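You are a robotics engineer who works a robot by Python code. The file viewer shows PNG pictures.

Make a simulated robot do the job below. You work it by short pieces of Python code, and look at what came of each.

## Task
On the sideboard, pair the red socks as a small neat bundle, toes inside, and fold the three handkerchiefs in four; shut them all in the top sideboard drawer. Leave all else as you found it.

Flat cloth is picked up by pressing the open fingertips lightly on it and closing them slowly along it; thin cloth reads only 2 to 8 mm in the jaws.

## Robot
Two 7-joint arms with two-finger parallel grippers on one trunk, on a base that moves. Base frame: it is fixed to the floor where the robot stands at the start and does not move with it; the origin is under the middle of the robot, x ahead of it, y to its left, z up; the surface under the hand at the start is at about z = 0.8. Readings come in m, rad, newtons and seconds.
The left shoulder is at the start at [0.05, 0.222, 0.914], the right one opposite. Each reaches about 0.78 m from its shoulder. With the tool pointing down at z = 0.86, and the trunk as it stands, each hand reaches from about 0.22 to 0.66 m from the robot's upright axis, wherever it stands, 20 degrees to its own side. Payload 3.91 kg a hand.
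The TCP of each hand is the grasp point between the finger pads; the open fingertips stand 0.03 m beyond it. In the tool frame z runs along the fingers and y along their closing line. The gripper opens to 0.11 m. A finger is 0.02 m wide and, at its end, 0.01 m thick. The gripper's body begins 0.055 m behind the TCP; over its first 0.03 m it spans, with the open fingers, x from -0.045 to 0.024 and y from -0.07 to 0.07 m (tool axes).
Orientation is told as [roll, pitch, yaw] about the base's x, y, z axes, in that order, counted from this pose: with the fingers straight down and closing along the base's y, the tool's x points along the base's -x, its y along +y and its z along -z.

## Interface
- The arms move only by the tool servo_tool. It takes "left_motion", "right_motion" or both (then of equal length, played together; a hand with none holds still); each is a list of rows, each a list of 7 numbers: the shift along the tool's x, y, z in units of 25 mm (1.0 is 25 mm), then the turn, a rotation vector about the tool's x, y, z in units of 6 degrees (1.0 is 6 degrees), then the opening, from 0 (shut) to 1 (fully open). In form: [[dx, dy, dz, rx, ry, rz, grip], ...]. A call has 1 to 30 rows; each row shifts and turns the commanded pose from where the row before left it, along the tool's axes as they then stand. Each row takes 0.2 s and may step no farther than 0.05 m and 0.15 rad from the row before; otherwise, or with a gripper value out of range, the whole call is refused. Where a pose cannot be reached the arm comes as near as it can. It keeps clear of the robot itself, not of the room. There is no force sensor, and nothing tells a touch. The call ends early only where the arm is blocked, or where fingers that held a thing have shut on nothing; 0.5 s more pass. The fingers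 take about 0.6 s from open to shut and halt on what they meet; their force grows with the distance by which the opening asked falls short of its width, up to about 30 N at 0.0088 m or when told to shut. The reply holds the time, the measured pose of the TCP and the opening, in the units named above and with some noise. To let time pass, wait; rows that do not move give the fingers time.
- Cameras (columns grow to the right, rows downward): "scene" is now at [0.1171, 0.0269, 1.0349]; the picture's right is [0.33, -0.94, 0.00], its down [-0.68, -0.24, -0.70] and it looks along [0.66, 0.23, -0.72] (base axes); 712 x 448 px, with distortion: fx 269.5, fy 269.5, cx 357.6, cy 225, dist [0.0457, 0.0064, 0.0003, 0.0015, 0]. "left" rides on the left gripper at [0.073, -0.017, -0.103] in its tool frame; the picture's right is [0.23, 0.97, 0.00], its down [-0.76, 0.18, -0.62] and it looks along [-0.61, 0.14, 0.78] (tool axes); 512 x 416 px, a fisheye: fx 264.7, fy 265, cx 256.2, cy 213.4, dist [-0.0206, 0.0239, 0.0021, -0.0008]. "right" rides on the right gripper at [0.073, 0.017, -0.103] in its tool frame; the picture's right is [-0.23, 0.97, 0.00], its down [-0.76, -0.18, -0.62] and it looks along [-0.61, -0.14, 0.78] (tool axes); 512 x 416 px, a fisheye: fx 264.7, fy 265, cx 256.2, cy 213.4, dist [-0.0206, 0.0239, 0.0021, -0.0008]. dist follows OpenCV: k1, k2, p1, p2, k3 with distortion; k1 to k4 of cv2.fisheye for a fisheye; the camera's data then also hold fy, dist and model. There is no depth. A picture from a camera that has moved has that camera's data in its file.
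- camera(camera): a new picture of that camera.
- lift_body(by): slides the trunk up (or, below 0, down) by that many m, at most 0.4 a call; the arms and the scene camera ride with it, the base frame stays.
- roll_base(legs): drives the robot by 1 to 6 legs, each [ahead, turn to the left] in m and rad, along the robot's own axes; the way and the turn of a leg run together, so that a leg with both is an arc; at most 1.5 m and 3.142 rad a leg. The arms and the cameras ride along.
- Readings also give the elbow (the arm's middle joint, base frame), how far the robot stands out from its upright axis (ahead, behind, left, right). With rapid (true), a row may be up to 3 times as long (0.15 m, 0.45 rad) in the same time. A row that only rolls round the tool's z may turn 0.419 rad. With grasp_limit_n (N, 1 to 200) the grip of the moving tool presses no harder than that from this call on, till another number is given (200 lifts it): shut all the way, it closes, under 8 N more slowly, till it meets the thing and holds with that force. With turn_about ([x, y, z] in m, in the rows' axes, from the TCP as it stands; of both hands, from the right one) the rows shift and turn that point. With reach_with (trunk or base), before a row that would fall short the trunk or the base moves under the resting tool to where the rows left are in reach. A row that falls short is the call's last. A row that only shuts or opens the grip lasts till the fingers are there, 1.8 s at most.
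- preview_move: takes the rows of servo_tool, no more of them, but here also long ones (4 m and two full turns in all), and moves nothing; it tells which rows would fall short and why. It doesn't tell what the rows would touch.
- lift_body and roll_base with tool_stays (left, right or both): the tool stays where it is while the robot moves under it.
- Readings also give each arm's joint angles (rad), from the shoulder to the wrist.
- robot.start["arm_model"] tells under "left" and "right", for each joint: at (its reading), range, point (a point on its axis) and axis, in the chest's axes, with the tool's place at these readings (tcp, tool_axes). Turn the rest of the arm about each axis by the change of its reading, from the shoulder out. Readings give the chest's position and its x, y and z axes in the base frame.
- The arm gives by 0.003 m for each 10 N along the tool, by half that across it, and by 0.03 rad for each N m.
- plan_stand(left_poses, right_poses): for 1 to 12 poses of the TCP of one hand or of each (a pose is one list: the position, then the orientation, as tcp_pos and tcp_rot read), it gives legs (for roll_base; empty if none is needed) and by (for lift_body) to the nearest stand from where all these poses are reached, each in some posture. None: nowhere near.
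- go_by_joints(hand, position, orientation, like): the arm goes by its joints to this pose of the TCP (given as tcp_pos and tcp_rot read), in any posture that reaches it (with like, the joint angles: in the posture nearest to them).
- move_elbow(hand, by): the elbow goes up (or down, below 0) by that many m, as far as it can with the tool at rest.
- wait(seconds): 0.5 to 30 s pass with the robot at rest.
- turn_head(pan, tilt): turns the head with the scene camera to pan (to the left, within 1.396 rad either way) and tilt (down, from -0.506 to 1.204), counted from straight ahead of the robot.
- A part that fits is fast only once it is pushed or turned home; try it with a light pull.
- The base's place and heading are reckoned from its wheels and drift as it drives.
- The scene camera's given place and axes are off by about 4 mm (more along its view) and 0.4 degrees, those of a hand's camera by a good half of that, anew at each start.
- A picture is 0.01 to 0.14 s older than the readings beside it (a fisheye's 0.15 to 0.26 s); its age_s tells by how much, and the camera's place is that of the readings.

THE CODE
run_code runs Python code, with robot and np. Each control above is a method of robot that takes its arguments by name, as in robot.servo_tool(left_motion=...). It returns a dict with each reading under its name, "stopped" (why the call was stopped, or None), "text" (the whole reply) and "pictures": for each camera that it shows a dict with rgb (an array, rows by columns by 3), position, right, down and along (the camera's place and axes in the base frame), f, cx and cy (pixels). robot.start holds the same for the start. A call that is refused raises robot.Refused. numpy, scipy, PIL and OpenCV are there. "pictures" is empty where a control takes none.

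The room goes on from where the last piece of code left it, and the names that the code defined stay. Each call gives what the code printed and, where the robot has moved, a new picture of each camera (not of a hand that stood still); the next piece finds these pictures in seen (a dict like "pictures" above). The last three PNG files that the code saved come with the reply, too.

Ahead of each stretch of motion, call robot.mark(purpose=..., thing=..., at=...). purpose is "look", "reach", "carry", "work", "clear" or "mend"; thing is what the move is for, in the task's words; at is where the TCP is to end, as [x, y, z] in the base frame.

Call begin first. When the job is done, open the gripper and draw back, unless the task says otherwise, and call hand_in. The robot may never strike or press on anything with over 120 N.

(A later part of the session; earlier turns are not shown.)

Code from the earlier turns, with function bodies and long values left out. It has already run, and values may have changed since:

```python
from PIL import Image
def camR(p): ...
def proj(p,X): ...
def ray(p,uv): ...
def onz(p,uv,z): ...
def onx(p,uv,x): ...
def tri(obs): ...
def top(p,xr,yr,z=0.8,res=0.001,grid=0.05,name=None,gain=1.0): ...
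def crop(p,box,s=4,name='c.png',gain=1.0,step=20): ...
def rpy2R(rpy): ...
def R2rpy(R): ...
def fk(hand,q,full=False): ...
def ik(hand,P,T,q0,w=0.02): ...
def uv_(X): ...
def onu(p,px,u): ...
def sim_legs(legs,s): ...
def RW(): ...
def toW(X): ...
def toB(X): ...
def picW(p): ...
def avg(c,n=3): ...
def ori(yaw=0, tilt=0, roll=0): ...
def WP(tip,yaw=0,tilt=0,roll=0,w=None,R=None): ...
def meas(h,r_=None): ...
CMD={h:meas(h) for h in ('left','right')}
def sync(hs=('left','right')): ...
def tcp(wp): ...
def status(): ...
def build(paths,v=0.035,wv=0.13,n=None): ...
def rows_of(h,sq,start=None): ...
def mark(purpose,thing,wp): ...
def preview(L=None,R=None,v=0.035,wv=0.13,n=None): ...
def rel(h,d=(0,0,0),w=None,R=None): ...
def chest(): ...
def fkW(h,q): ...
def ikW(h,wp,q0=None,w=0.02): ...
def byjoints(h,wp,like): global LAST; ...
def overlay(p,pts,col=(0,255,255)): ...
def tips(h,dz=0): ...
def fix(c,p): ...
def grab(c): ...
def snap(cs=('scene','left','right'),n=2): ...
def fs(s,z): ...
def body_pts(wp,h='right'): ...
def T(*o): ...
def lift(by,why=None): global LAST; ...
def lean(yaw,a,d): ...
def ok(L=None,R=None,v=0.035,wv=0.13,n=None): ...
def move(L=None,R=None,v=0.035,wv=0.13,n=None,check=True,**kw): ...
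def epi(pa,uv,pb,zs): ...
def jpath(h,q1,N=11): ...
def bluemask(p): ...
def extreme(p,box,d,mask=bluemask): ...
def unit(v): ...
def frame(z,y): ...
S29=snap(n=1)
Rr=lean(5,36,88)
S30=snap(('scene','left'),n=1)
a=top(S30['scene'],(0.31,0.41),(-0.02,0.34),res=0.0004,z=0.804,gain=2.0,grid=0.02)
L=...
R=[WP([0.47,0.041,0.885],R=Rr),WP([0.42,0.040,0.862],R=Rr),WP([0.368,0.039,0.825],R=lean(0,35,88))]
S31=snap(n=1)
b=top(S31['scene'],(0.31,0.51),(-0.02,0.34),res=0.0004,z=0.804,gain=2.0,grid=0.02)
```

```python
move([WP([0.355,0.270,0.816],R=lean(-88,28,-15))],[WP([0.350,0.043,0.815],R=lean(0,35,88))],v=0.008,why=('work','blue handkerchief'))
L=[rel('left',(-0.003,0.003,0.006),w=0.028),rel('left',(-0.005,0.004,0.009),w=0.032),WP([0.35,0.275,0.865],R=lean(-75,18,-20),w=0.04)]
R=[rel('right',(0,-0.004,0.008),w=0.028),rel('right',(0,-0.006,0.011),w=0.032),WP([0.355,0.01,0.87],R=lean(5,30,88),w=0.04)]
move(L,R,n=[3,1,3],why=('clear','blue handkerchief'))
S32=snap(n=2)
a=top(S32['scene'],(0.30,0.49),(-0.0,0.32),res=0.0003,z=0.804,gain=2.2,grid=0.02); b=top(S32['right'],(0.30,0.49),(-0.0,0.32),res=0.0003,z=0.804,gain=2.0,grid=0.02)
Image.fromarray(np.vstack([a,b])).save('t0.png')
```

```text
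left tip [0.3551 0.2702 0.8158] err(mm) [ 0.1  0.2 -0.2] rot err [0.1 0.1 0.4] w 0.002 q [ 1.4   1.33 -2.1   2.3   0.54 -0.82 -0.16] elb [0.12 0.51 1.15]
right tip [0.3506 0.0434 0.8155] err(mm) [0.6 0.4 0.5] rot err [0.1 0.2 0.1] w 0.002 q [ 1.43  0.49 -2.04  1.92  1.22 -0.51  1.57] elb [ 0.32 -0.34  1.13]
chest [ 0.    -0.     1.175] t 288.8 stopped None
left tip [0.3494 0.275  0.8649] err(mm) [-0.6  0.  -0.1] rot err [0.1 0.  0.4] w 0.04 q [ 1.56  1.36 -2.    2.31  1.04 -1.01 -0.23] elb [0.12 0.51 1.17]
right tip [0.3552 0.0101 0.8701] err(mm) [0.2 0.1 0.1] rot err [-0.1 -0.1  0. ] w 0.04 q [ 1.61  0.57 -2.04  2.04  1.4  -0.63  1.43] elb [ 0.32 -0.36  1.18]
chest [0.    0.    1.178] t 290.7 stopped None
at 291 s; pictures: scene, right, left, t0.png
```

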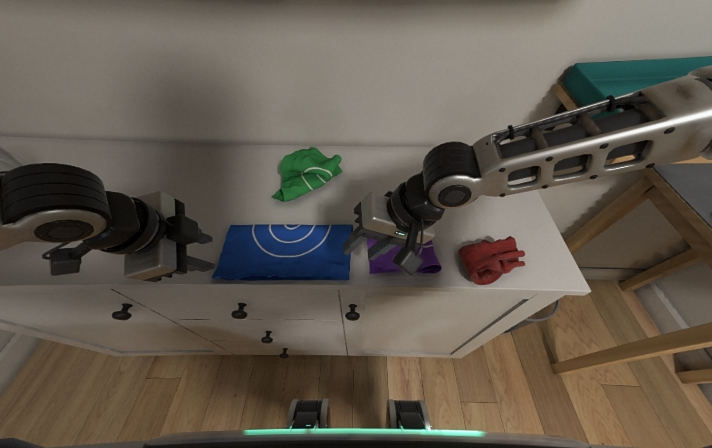

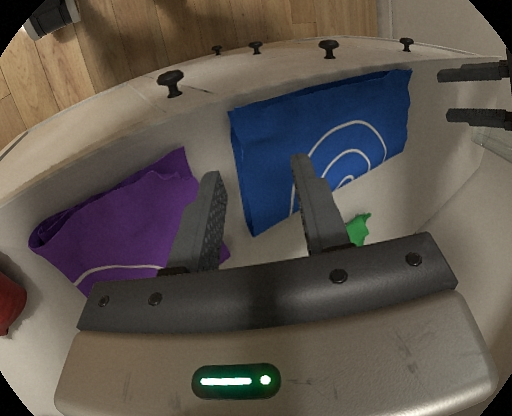

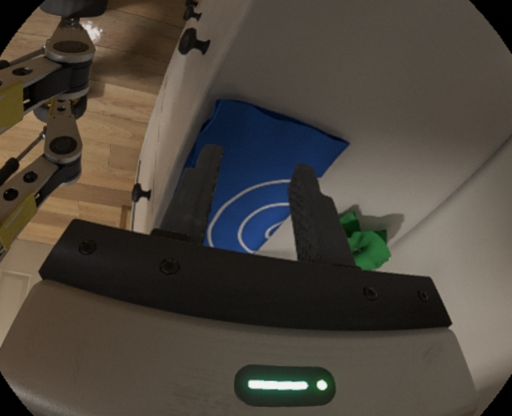

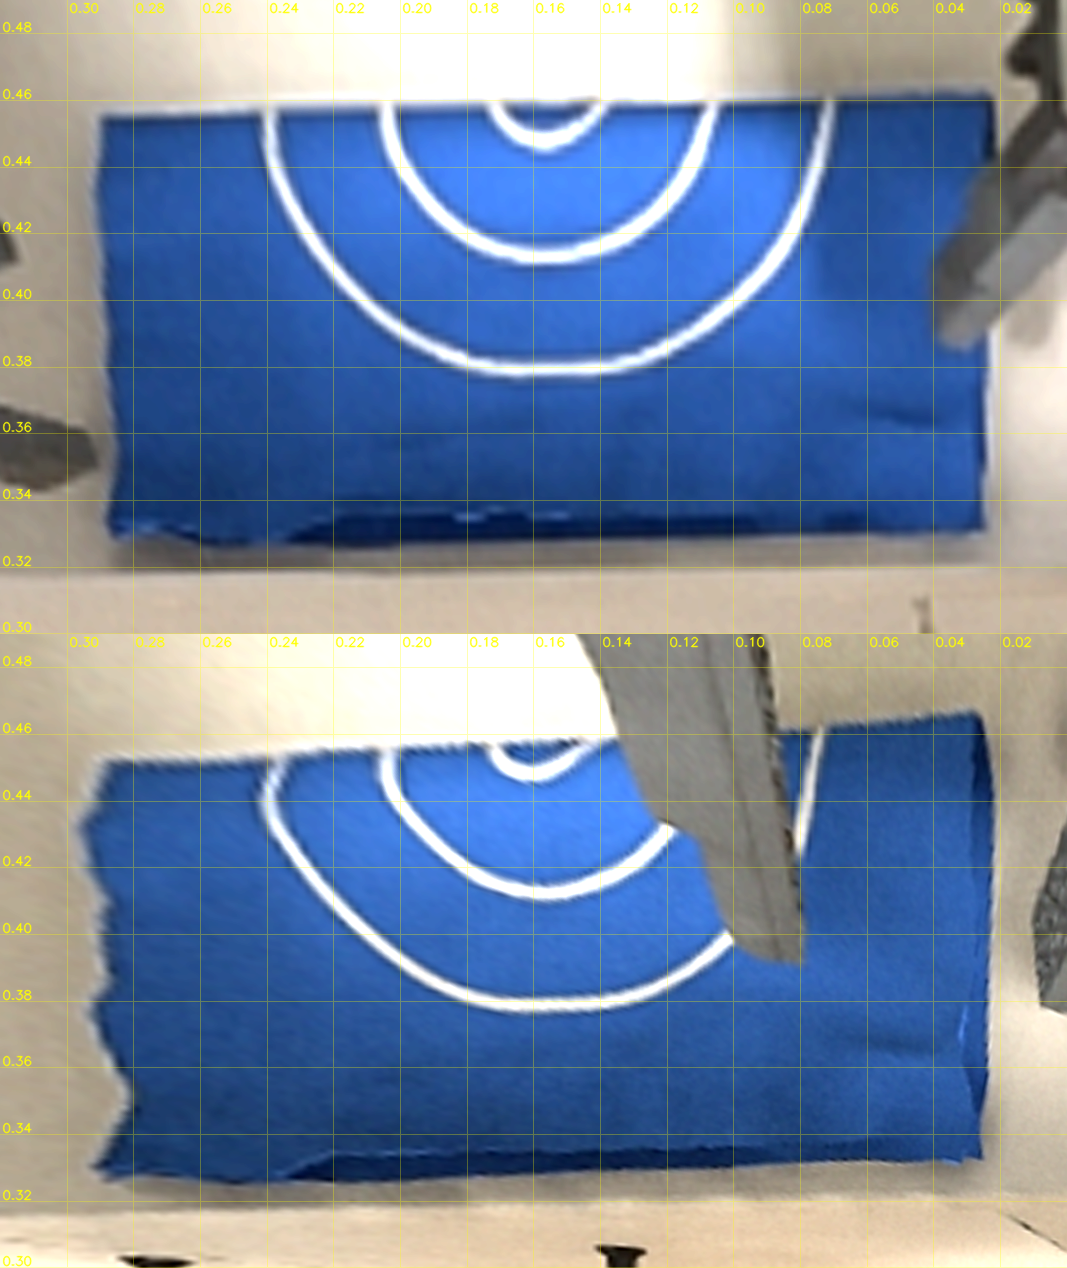

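```python
L=[WP([0.365,0.22,0.872],R=lean(-35,8,-20),w=0.036),WP([0.383,0.156,0.84],1,0,w=0.036),WP([0.383,0.156,0.808],1,0),WP([0.383,0.156,0.7998],1,0)]
R=[WP([0.38,-0.05,0.91],R=lean(35,28,80),w=0.04),WP([0.40,-0.08,0.93],70,28,w=0.04),None,None]
move(L,R,v=[0.035,0.035,0.015,0.005],why=('reach','middle of the blue handkerchief','left'))
a=grab('left')
move(L=[rel('left',(0,0,0.0003),w=0.0),None],n=[6,1],check=False)
b=grab('left')
Image.fromarray(np.vstack([crop(a,(60,20,460,260),2.4,None,2.4),crop(b,(60,20,460,260),2.4,None,2.4)])).save('a.png')
```

```text
left tip [0.3839 0.1559 0.8021] err(mm) [ 0.9 -0.1  2.3] rot err [-0.1 -0.3  0.5] w 0.0358 q [ 1.4   0.69 -1.89  1.88  1.3  -1.21  1.27] elb [0.28 0.4  1.13]
right tip [ 0.4007 -0.0803  0.93  ] err(mm) [ 0.7 -0.3 -0. ] rot err [-0.2  0.2 -0.2] w 0.04 q [ 1.85  0.85 -2.08  2.13  1.54 -0.74  0.06] elb [ 0.26 -0.43  1.22]
chest [-0.    -0.     1.176] t 294.4 stopped None
left tip [0.3842 0.1559 0.8021] err(mm) [ 1.2 -0.1  2. ] rot err [-0.2 -0.6  0.4] w 0.0023 q [ 1.4   0.69 -1.89  1.89  1.29 -1.2   1.27] elb [0.28 0.4  1.13]
right tip [ 0.4009 -0.0805  0.9302] err(mm) [ 0.9 -0.5  0.2] rot err [-0.2  0.2 -0.2] w 0.04 q [ 1.85  0.85 -2.08  2.13  1.54 -0.74  0.06] elb [ 0.26 -0.43  1.22]
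chest [-0.    -0.     1.176] t 301.8 stopped None
at 302 s; pictures: scene, right, left, a.png
```

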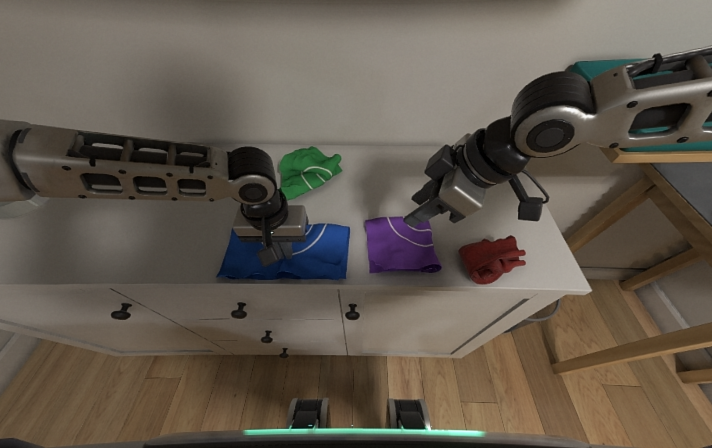

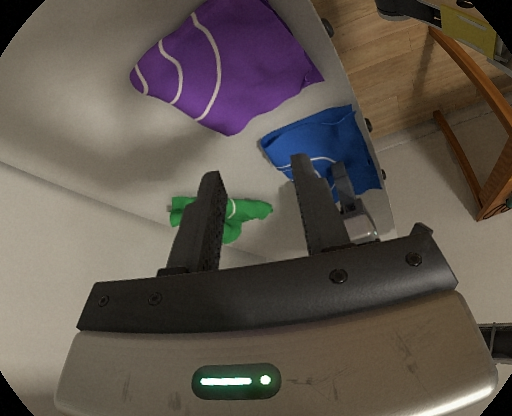

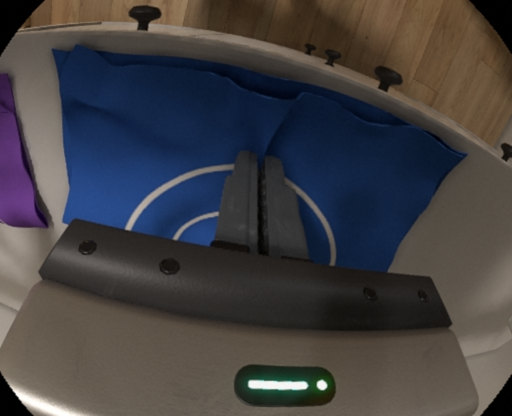

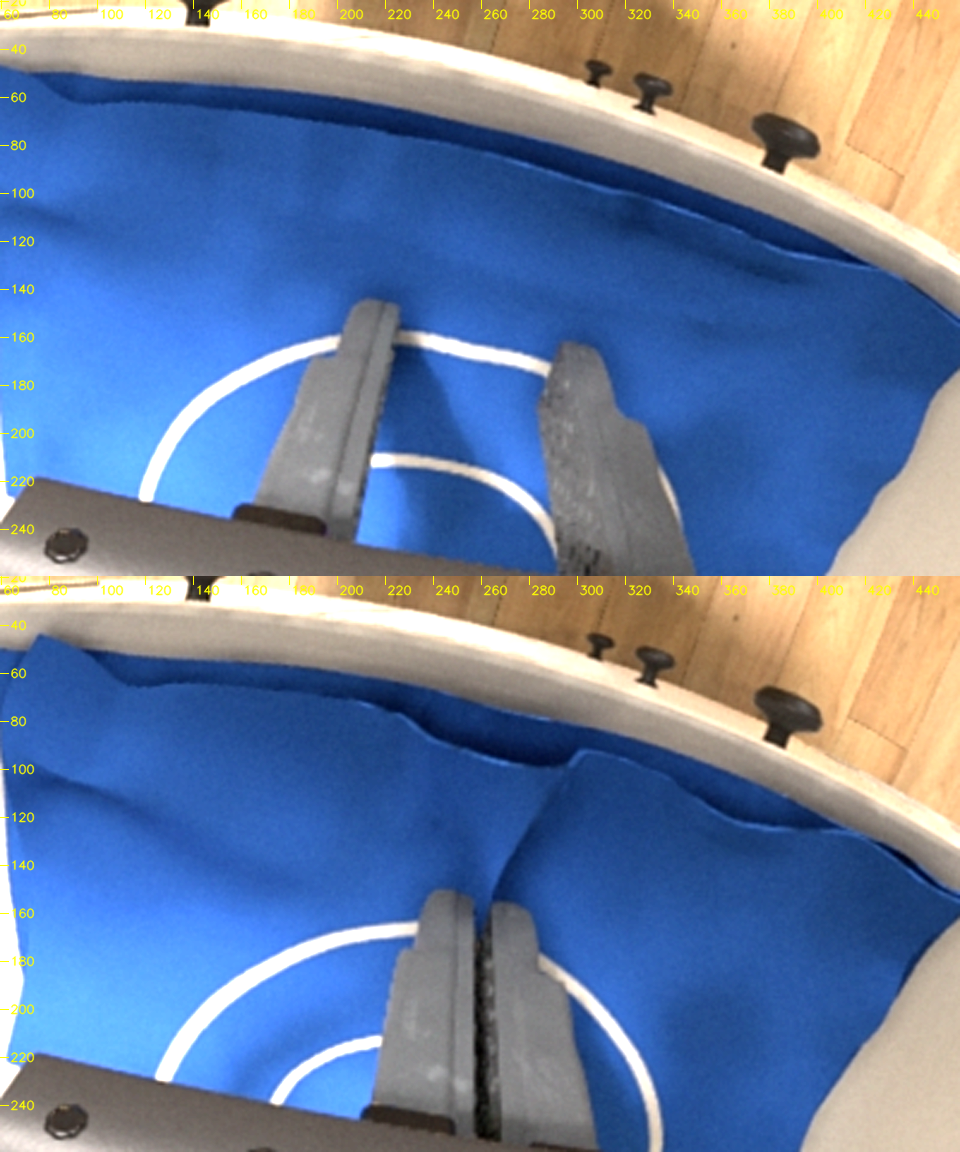

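```python
move(L=[rel('left',(0,0,0.0008),w=0.036)],n=[3],check=False,why=('mend','middle of the blue handkerchief'),quiet=True)
move(L=[WP([0.386,0.156,0.822],1,0,w=0.04),WP([0.440,0.157,0.825],1,0,w=0.046),WP([0.445,0.157,0.808],1,0),WP([0.445,0.157,0.8005],1,0)],v=[0.015,0.03,0.012,0.005])
a=grab('left')
move(L=[rel('left',(0,0,0.0003),w=0.0),None],n=[6,1],check=False)
b=grab('left')
Image.fromarray(np.vstack([crop(a,(40,0,480,240),2.4,None,2.4),crop(b,(40,0,480,240),2.4,None,2.4)])).save('a.png')
```

```text
left tip [0.446  0.1579 0.8021] err(mm) [1.  0.9 1.6] rot err [ 0.  -0.3  0.3] w 0.0461 q [ 1.4   0.6  -1.85  1.61  1.4  -1.2   1.07] elb [0.29 0.38 1.13]
right tip [ 0.4008 -0.0804  0.9304] err(mm) [ 0.8 -0.4  0.4] rot err [-0.2  0.2 -0.2] w 0.04 q [ 1.85  0.85 -2.08  2.13  1.54 -0.74  0.06] elb [ 0.26 -0.43  1.22]
chest [-0.    -0.     1.176] t 305.1 stopped None
left tip [0.4463 0.1575 0.8021] err(mm) [1.3 0.5 1.3] rot err [-0.2 -0.4  0.3] w 0.0022 q [ 1.4   0.6  -1.85  1.61  1.4  -1.2   1.07] elb [0.29 0.38 1.13]
right tip [ 0.4008 -0.0805  0.9302] err(mm) [ 0.8 -0.5  0.2] rot err [-0.2  0.2 -0.2] w 0.04 q [ 1.85  0.85 -2.08  2.13  1.54 -0.74  0.06] elb [ 0.26 -0.43  1.22]
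chest [-0.    -0.     1.176] t 307.5 stopped None
at 308 s; pictures: scene, left, a.png
```

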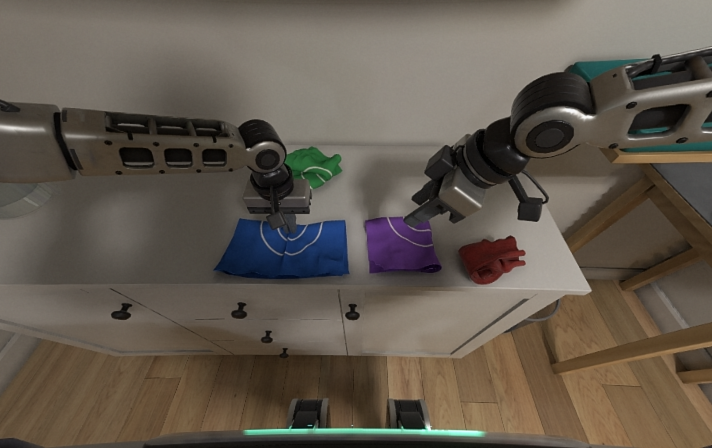

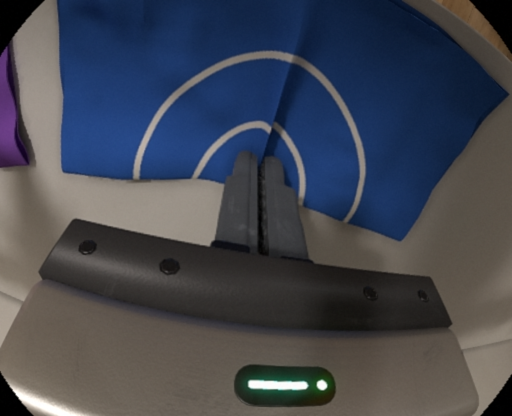

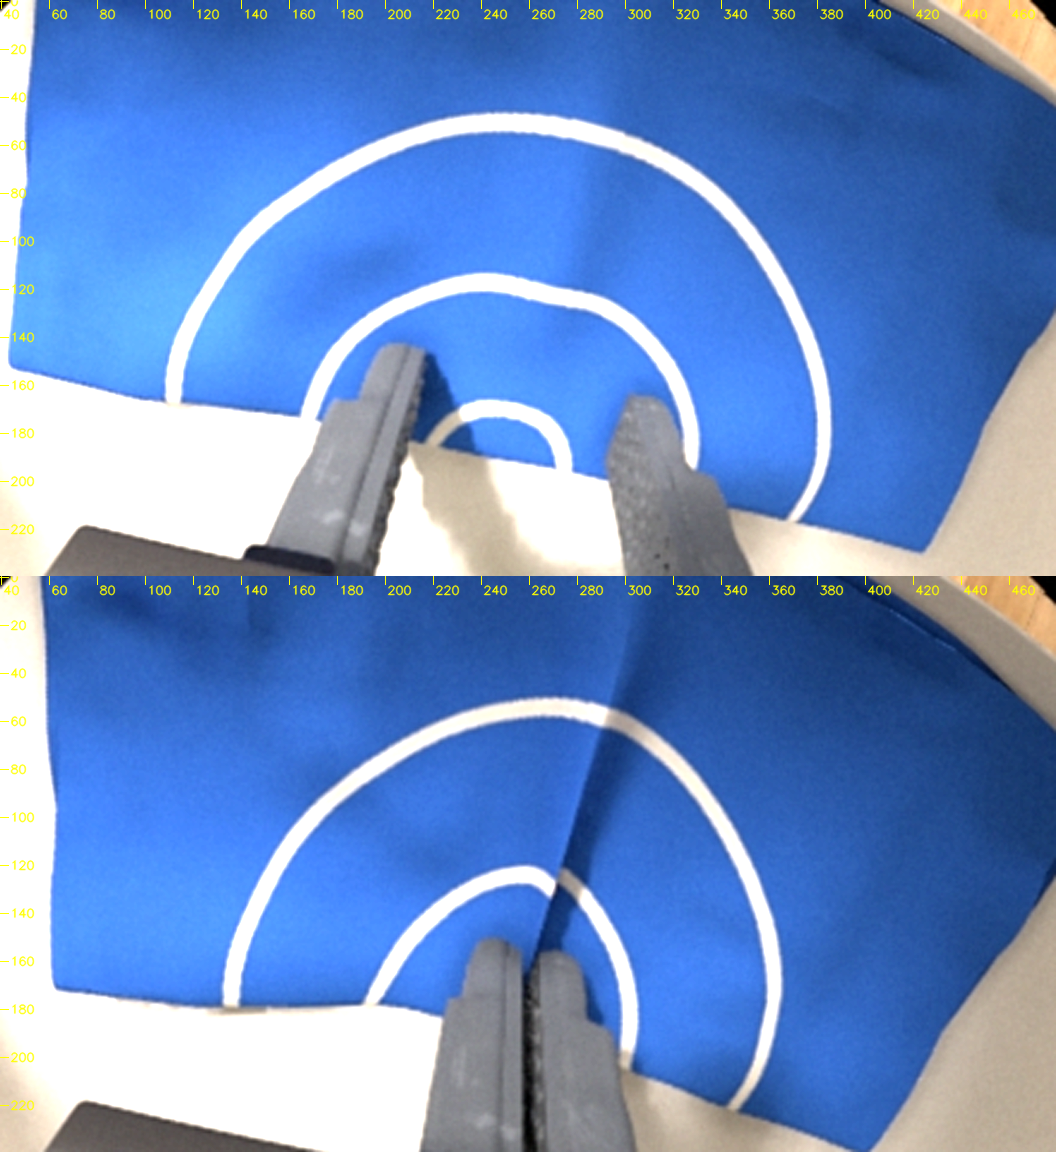

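```python
move(L=[rel('left',(-0.003,0,0.05))],v=0.012,why=('work','blue handkerchief'))
S33=snap(n=2)
Image.fromarray(np.hstack([crop(S33['scene'],(210,190,360,295),6,None,2.2),crop(S33['right'],(250,90,400,216),5,None,2.0)])).save('a.png')
```

```text
left tip [0.4425 0.1584 0.8502] err(mm) [ 0.5  1.4 -0.6] rot err [ 0.  -0.3  0.4] w 0.0022 q [ 1.5   0.64 -1.82  1.71  1.46 -1.29  1.09] elb [0.29 0.39 1.15]
right tip [ 0.401  -0.0802  0.9299] err(mm) [ 1.  -0.2 -0.1] rot err [-0.1  0.3 -0.3] w 0.04 q [ 1.85  0.85 -2.08  2.13  1.54 -0.74  0.06] elb [ 0.26 -0.43  1.22]
chest [0.    0.    1.176] t 309.2 stopped None
at 309 s; pictures: scene, left, a.png
```

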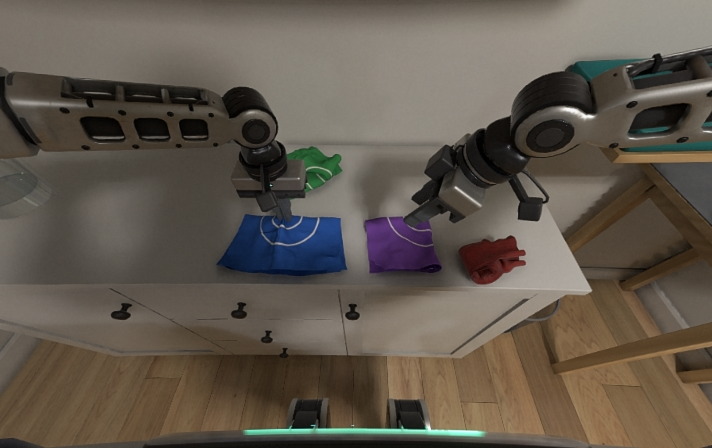

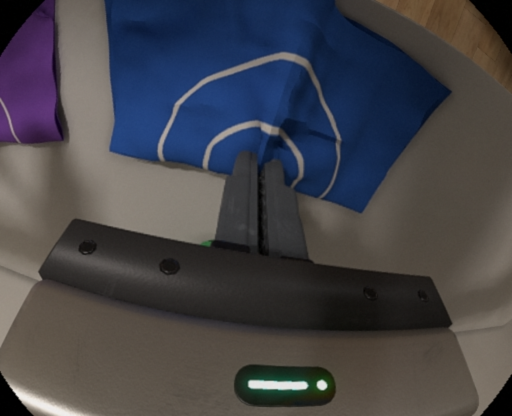

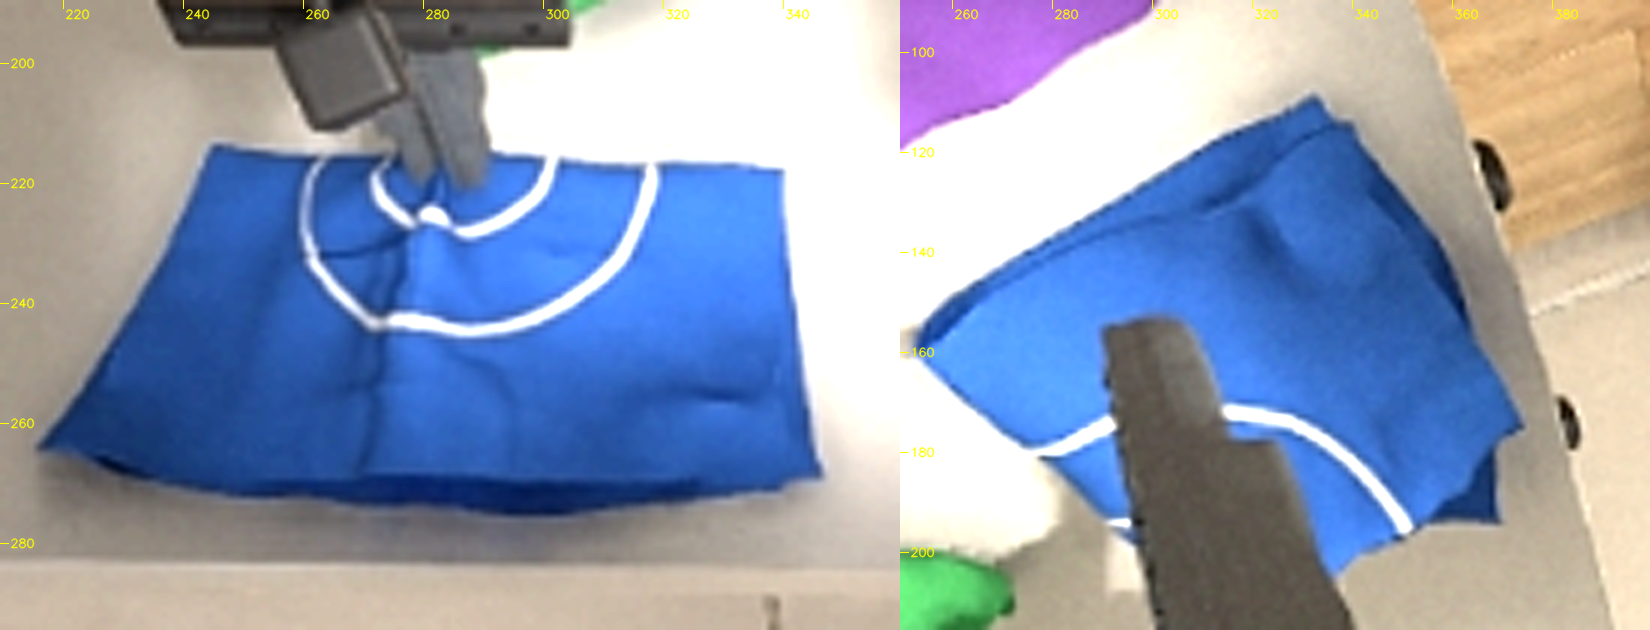

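```python
move(L=[WP([0.432,0.158,0.91],1,10),WP([0.425,0.165,0.985],1,22)],v=0.015,why=('work','blue handkerchief'))
LAST=robot.wait(seconds=1.0)
S34=snap(n=1)
Image.fromarray(np.hstack([crop(S34['scene'],(215,150,335,290),5,None,2.2),crop(S34['left'],(170,10,370,210),3.5,None,2.2)])).save('a.png')
crop(S34['right'],(240,130,440,290),4,'b.png',2.0);
```

```text
left tip [0.425  0.1653 0.9844] err(mm) [ 0.   0.3 -0.6] rot err [-0.1 -0.   0.2] w 0.0022 q [ 1.76  0.84 -1.73  2.19  1.29 -1.4   1.38] elb [0.25 0.44 1.21]
right tip [ 0.4011 -0.0803  0.93  ] err(mm) [ 1.1 -0.3 -0. ] rot err [-0.1  0.3 -0.3] w 0.04 q [ 1.85  0.85 -2.08  2.13  1.55 -0.74  0.06] elb [ 0.26 -0.43  1.22]
chest [ 0.    -0.     1.173] t 312.0 stopped None
at 313 s; pictures: scene, left, a.png, b.png
```

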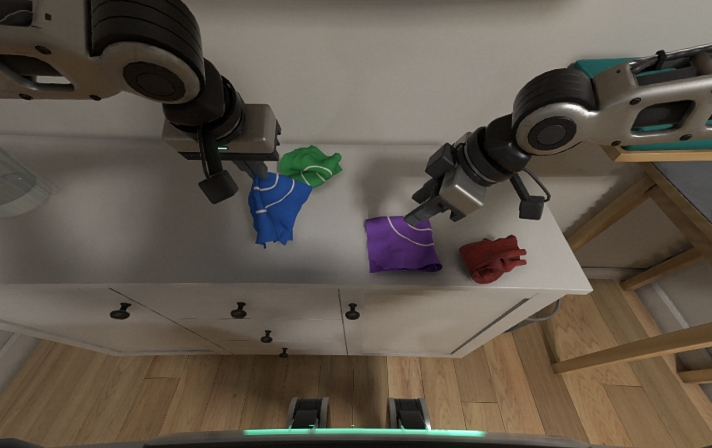

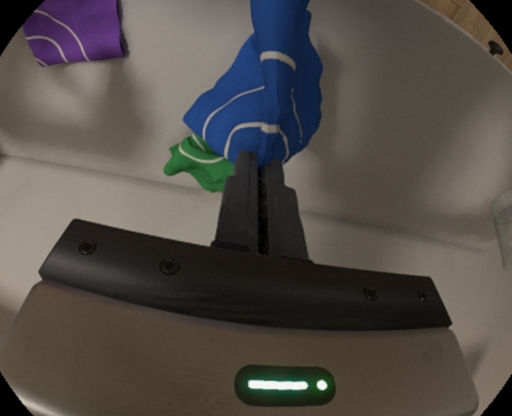

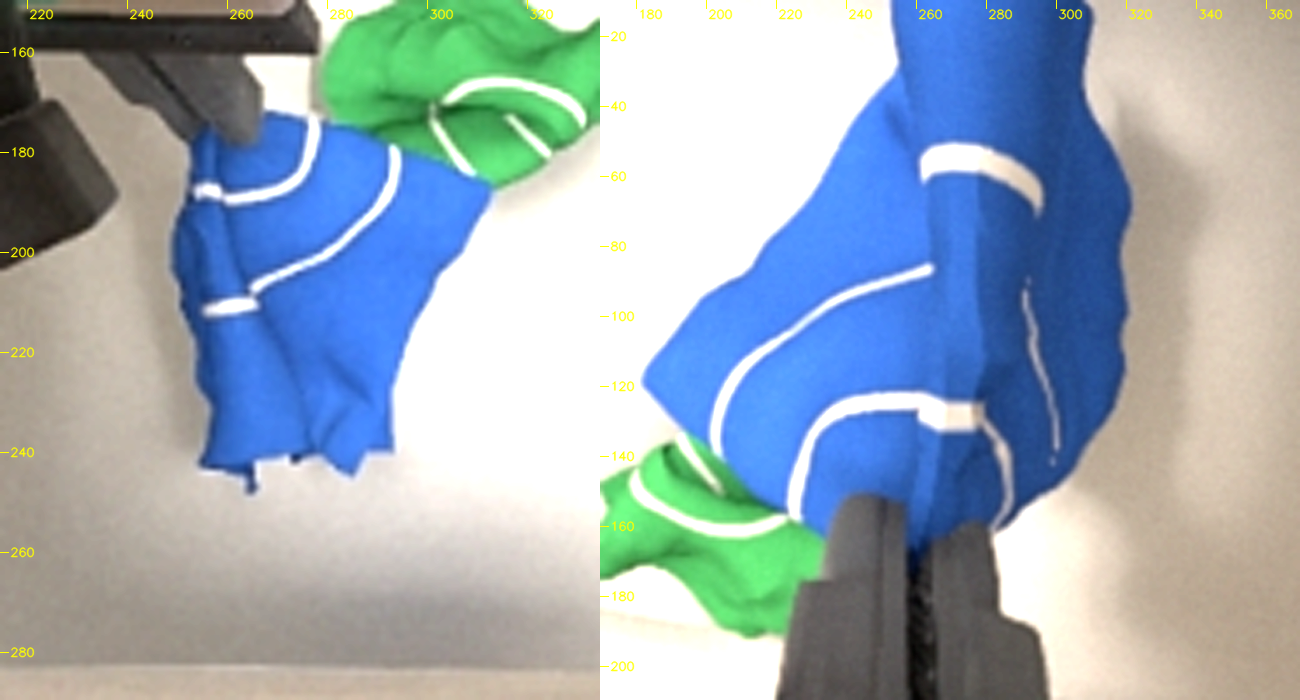

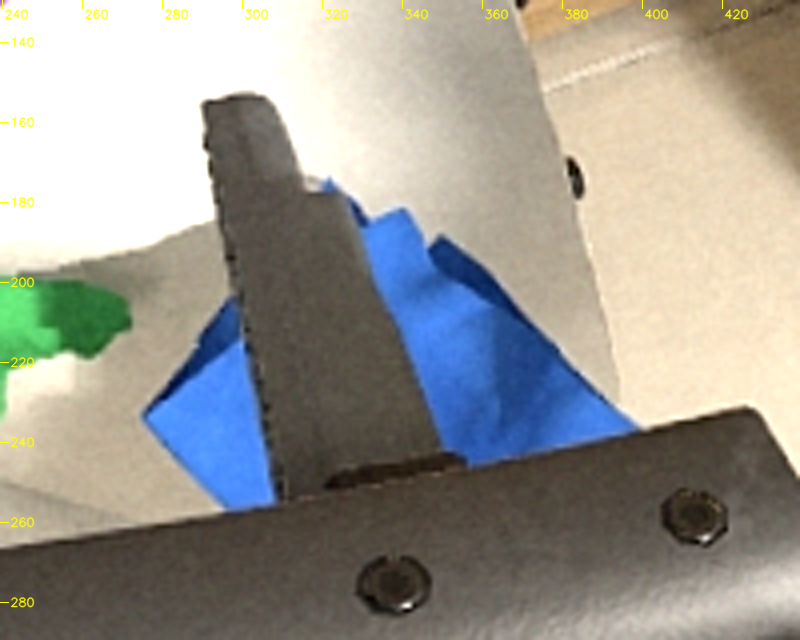

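```python
import inspect
status()
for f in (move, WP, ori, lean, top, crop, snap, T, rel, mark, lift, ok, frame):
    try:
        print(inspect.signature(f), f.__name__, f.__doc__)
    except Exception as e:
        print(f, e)
P=snap(('scene','left','right'))
print(type(P), list(P.keys()) if isinstance(P,dict) else len(P))
```

```text
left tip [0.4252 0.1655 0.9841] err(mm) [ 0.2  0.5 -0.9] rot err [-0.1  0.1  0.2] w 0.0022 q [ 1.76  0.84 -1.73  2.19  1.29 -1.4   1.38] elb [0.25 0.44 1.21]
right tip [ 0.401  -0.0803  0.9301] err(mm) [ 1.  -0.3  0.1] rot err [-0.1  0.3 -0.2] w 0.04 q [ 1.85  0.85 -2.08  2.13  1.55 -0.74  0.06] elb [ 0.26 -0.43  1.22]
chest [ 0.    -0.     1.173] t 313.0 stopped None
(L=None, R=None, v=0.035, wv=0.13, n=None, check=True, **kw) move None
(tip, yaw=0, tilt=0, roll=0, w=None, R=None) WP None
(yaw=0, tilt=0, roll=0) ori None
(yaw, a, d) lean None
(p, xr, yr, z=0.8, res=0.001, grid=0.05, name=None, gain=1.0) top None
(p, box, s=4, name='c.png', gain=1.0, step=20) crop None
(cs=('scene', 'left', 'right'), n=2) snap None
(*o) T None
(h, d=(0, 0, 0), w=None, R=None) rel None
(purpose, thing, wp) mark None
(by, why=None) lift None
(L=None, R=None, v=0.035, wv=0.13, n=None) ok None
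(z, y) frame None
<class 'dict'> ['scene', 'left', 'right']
at 314 s; pictures: none, as the robot has not moved
```

```python
from PIL import Image
for c in P:
    im=Image.fromarray(P[c]['rgb'].astype(np.uint8)); im=im.resize((im.width*2,im.height*2),Image.LANCZOS); im.save(f'{c}.png')
print(P['scene']['position'],P['right']['position'],P['left']['position'])
```

```text
[0.11352719 0.00253527 1.2818    ] [ 0.34048779 -0.1940708   1.01193784] [0.30993527 0.14681446 1.0819784 ]
at 314 s; pictures: scene.png, left.png, right.png
```

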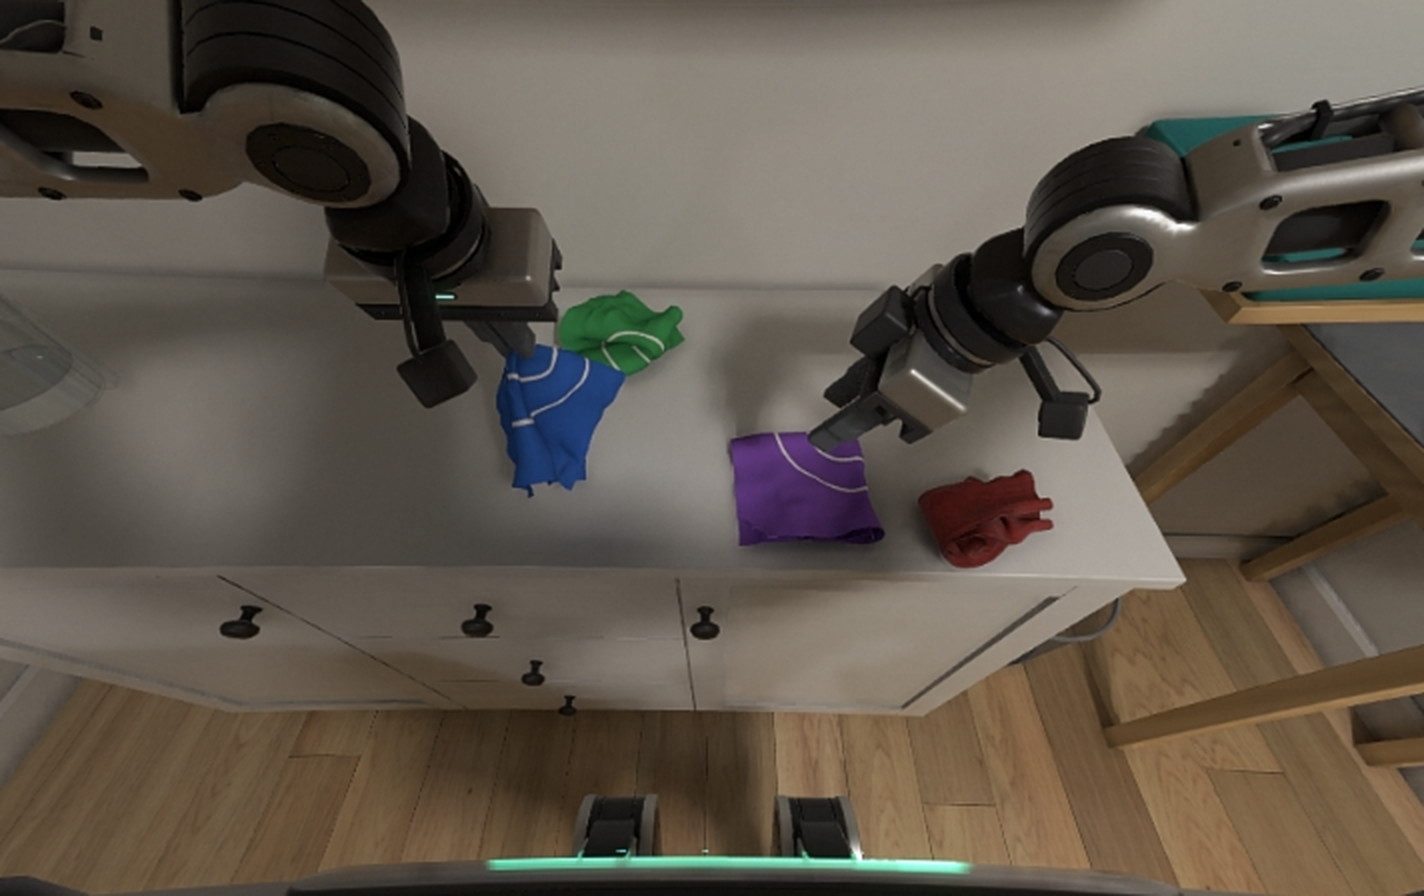

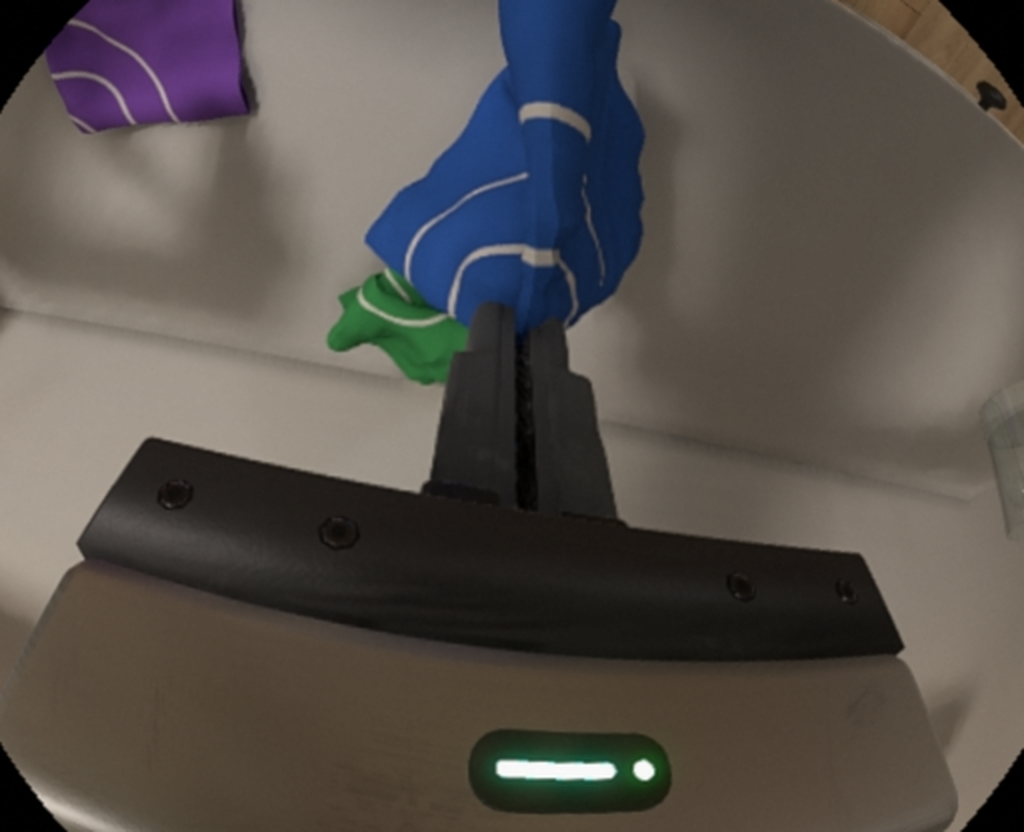

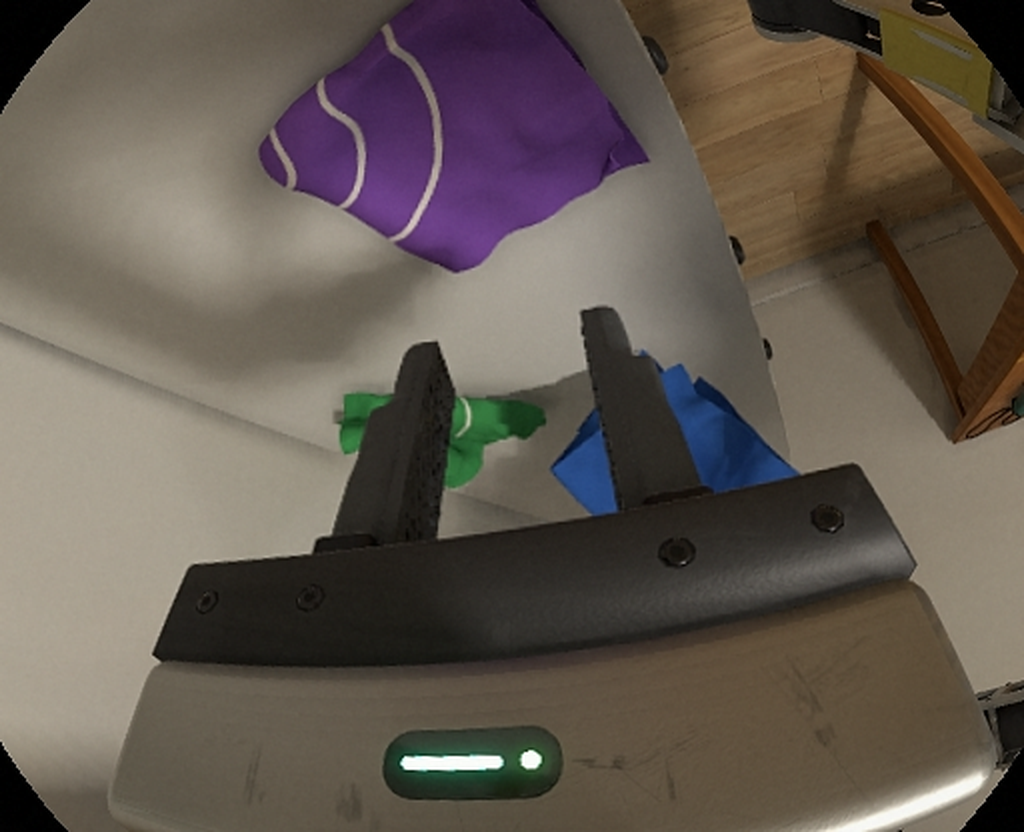

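```python
crop(P['scene'],(225,150,335,260),8,'c1.png',1.5,10)
crop(P['left'],(160,0,350,190),5,'c2.png',1.5,20)
crop(P['right'],(260,150,420,280),6,'c3.png',1.5,20)
```

```text
at 314 s; pictures: c1.png, c2.png, c3.png
```

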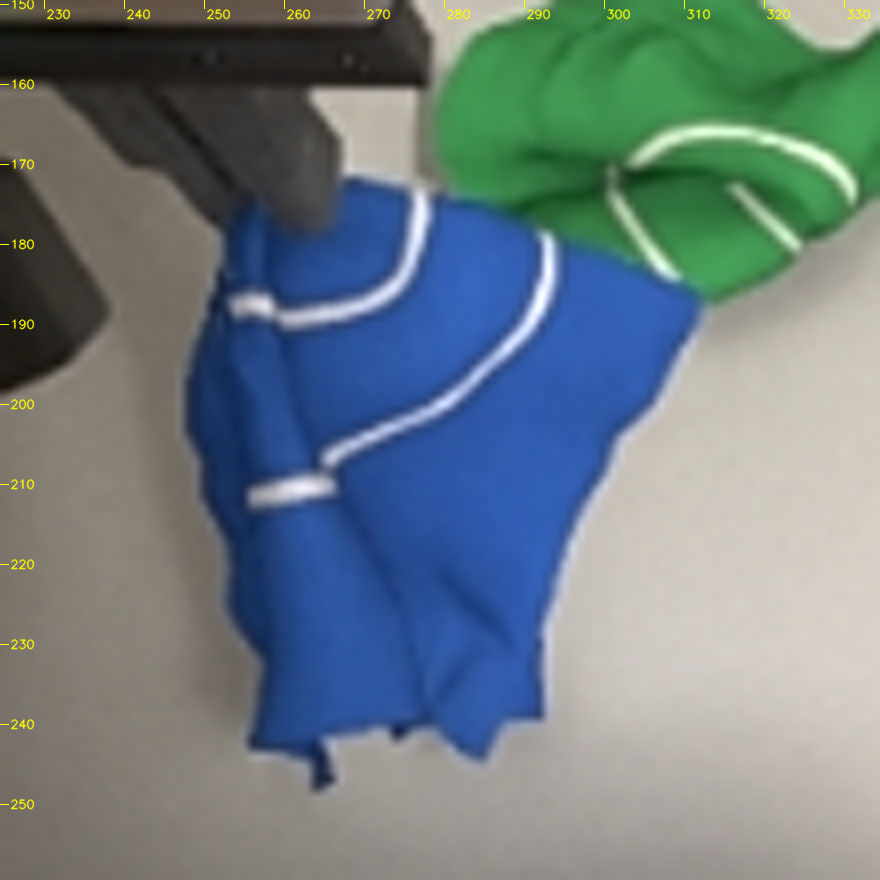

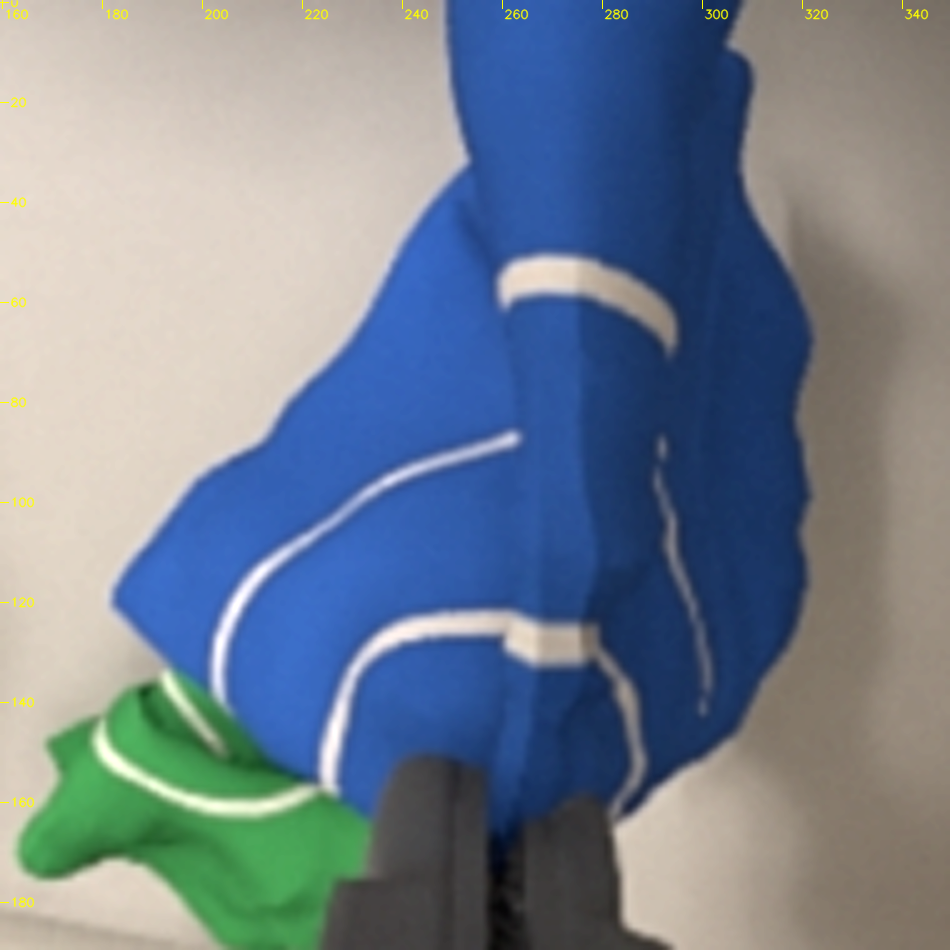

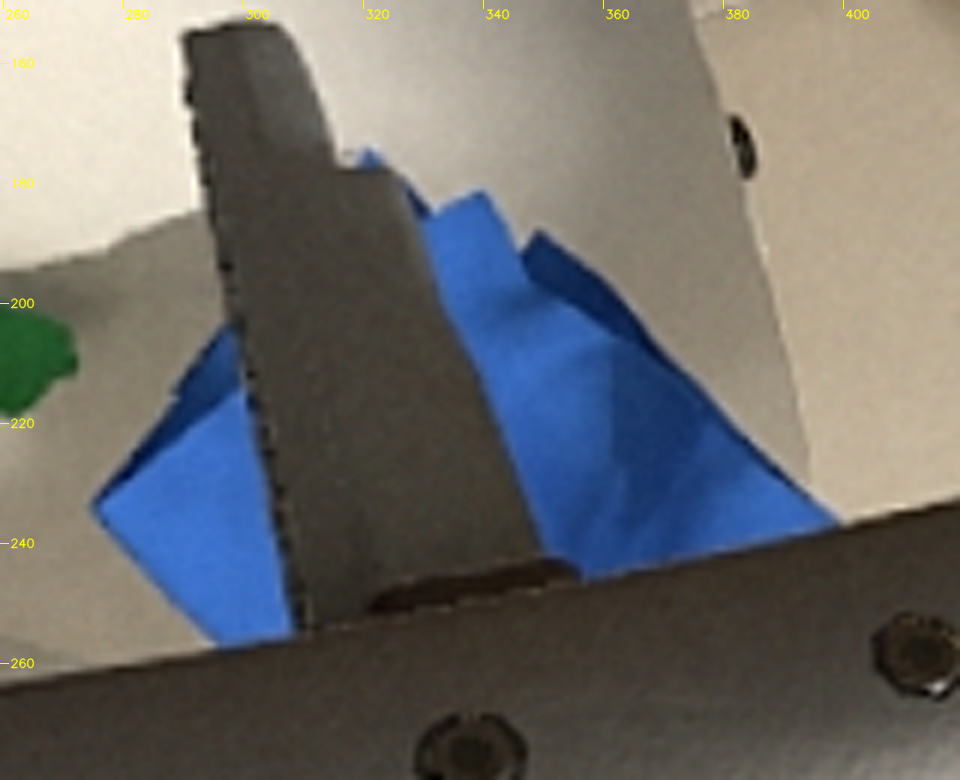

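```python
S,Lc,Rc=P['scene'],P['left'],P['right']
print('right flap end'); T((S,(312,187)),(Lc,(182,119)),(Rc,(275,234)))
print('corner a'); T((S,(284.5,244)),(Rc,(340,181)))
print('corner b'); T((S,(292,239)),(Rc,(321,174)))
print('corner c'); T((S,(264,248)),(Rc,(349,188)))
print('ring3 spine'); T((S,(260,210)),(Lc,(272,54)))
print('ring2 spine'); T((S,(256,187)),(Lc,(270,128)))
print('left flap'); T((S,(247.5,199)),(Lc,(321,115)))
for z in (0.86,0.88,0.9,0.92): print(z,onz(S,[(255.5,243),(266,241),(277,239)],z).round(3), onz(Lc,[(321,115),(306,147),(321,68)],z).round(3))
```

```text
right flap end
[0.4788 0.0998 0.8982] [0.0008 0.0002 0.0009]
corner a
[0.3872 0.1514 0.8315] [0.0004 0.0004]
corner b
[0.4108 0.1443 0.8133] [0.0003 0.0003]
corner c
[0.3808 0.1911 0.8275] [0.0005 0.0005]
ring3 spine
[0.3662 0.1566 0.9622] [0.0012 0.0012]
ring2 spine
[0.4032 0.1672 0.9737] [0.0004 0.0004]
left flap
[0.4359 0.2145 0.9043] [0.0032 0.0032]
0.86 [[0.371 0.195 0.86 ]
 [0.376 0.177 0.86 ]
 [0.381 0.158 0.86 ]] [[0.464 0.234 0.86 ]
 [0.515 0.237 0.86 ]
 [0.412 0.212 0.86 ]]
0.88 [[0.359 0.186 0.88 ]
 [0.364 0.169 0.88 ]
 [0.368 0.151 0.88 ]] [[0.45  0.226 0.88 ]
 [0.496 0.229 0.88 ]
 [0.402 0.206 0.88 ]]
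0.9 [[0.347 0.177 0.9  ]
 [0.351 0.161 0.9  ]
 [0.355 0.143 0.9  ]] [[0.436 0.218 0.9  ]
 [0.478 0.221 0.9  ]
 [0.393 0.2   0.9  ]]
0.92 [[0.335 0.168 0.92 ]
 [0.339 0.152 0.92 ]
 [0.343 0.136 0.92 ]] [[0.422 0.21  0.92 ]
 [0.459 0.212 0.92 ]
 [0.384 0.194 0.92 ]]
at 314 s; pictures: none, as the robot has not moved
```

```python
from scipy.spatial.transform import Rotation as Rot, Slerp
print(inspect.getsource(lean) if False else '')
print(lean(-90,50,0).round(2)); print(ori(-45,35).round(2)); print(CMD['left'])
RA=ori(-45,35); RB=lean(-90,50,0)
sl=Slerp([0,1],Rot.from_matrix([RA,RB]))
Rs=lambda t: sl([t]).as_matrix()[0]
pathB=[WP((0.44,0.33,1.0),-20,28,w=0),WP((0.48,0.505,0.992),R=RA,w=0),WP((0.43,0.455,0.945),R=Rs(0.2),w=0),WP((0.375,0.40,0.875),R=Rs(0.55),w=0),WP((0.335,0.36,0.828),R=Rs(0.85),w=0),WP((0.308,0.335,0.808),R=RB,w=0)]
q=np.array(LAST['left_joints']) if 'left_joints' in LAST else None
print([k for k in LAST.keys()])
print(ok(L=pathB))
```

```text
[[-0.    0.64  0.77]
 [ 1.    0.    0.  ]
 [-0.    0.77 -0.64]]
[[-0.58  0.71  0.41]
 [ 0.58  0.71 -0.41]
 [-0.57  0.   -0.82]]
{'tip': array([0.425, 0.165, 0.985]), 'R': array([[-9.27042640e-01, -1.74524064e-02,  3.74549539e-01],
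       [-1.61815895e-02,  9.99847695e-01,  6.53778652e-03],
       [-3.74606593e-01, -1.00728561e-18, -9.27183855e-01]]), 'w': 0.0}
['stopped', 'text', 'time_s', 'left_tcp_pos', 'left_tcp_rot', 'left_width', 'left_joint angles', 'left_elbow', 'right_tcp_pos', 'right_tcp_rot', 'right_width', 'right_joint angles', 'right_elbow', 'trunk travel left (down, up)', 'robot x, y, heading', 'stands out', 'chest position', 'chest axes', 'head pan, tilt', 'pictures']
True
at 314 s; pictures: scene
```

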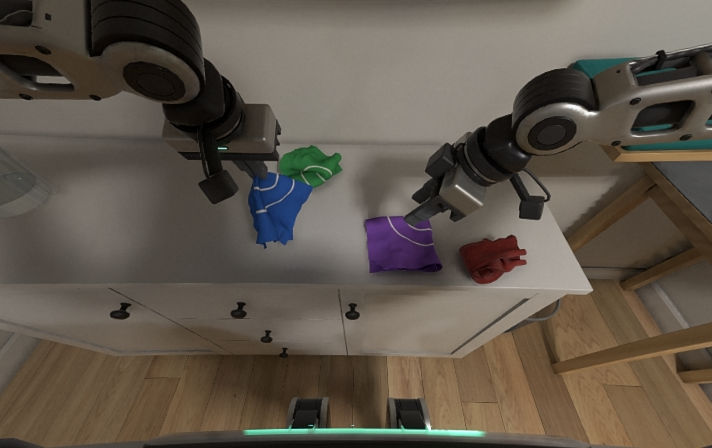

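```python
mark('work','blue handkerchief',pathB[-1])
move(L=pathB[:3],v=0.03,wv=0.12)
P=snap(('scene','left'))
crop(P['scene'],(60,120,260,300),5,'c1.png',1.6,20)
```

```text
left tip [0.428  0.4558 0.9447] err(mm) [-2.   0.8 -0.3] rot err [-0.  -0.3  0.3] w 0.0022 q [ 1.59  1.64 -1.75  1.72  1.89 -0.9  -1.01] elb [0.04 0.52 1.17]
right tip [ 0.4011 -0.0803  0.9301] err(mm) [ 1.1 -0.3  0.1] rot err [-0.1  0.3 -0.2] w 0.04 q [ 1.84  0.85 -2.08  2.13  1.54 -0.73  0.06] elb [ 0.26 -0.43  1.22]
chest [ 0.    -0.     1.177] t 317.2 stopped None
at 318 s; pictures: scene, left, c1.png
```

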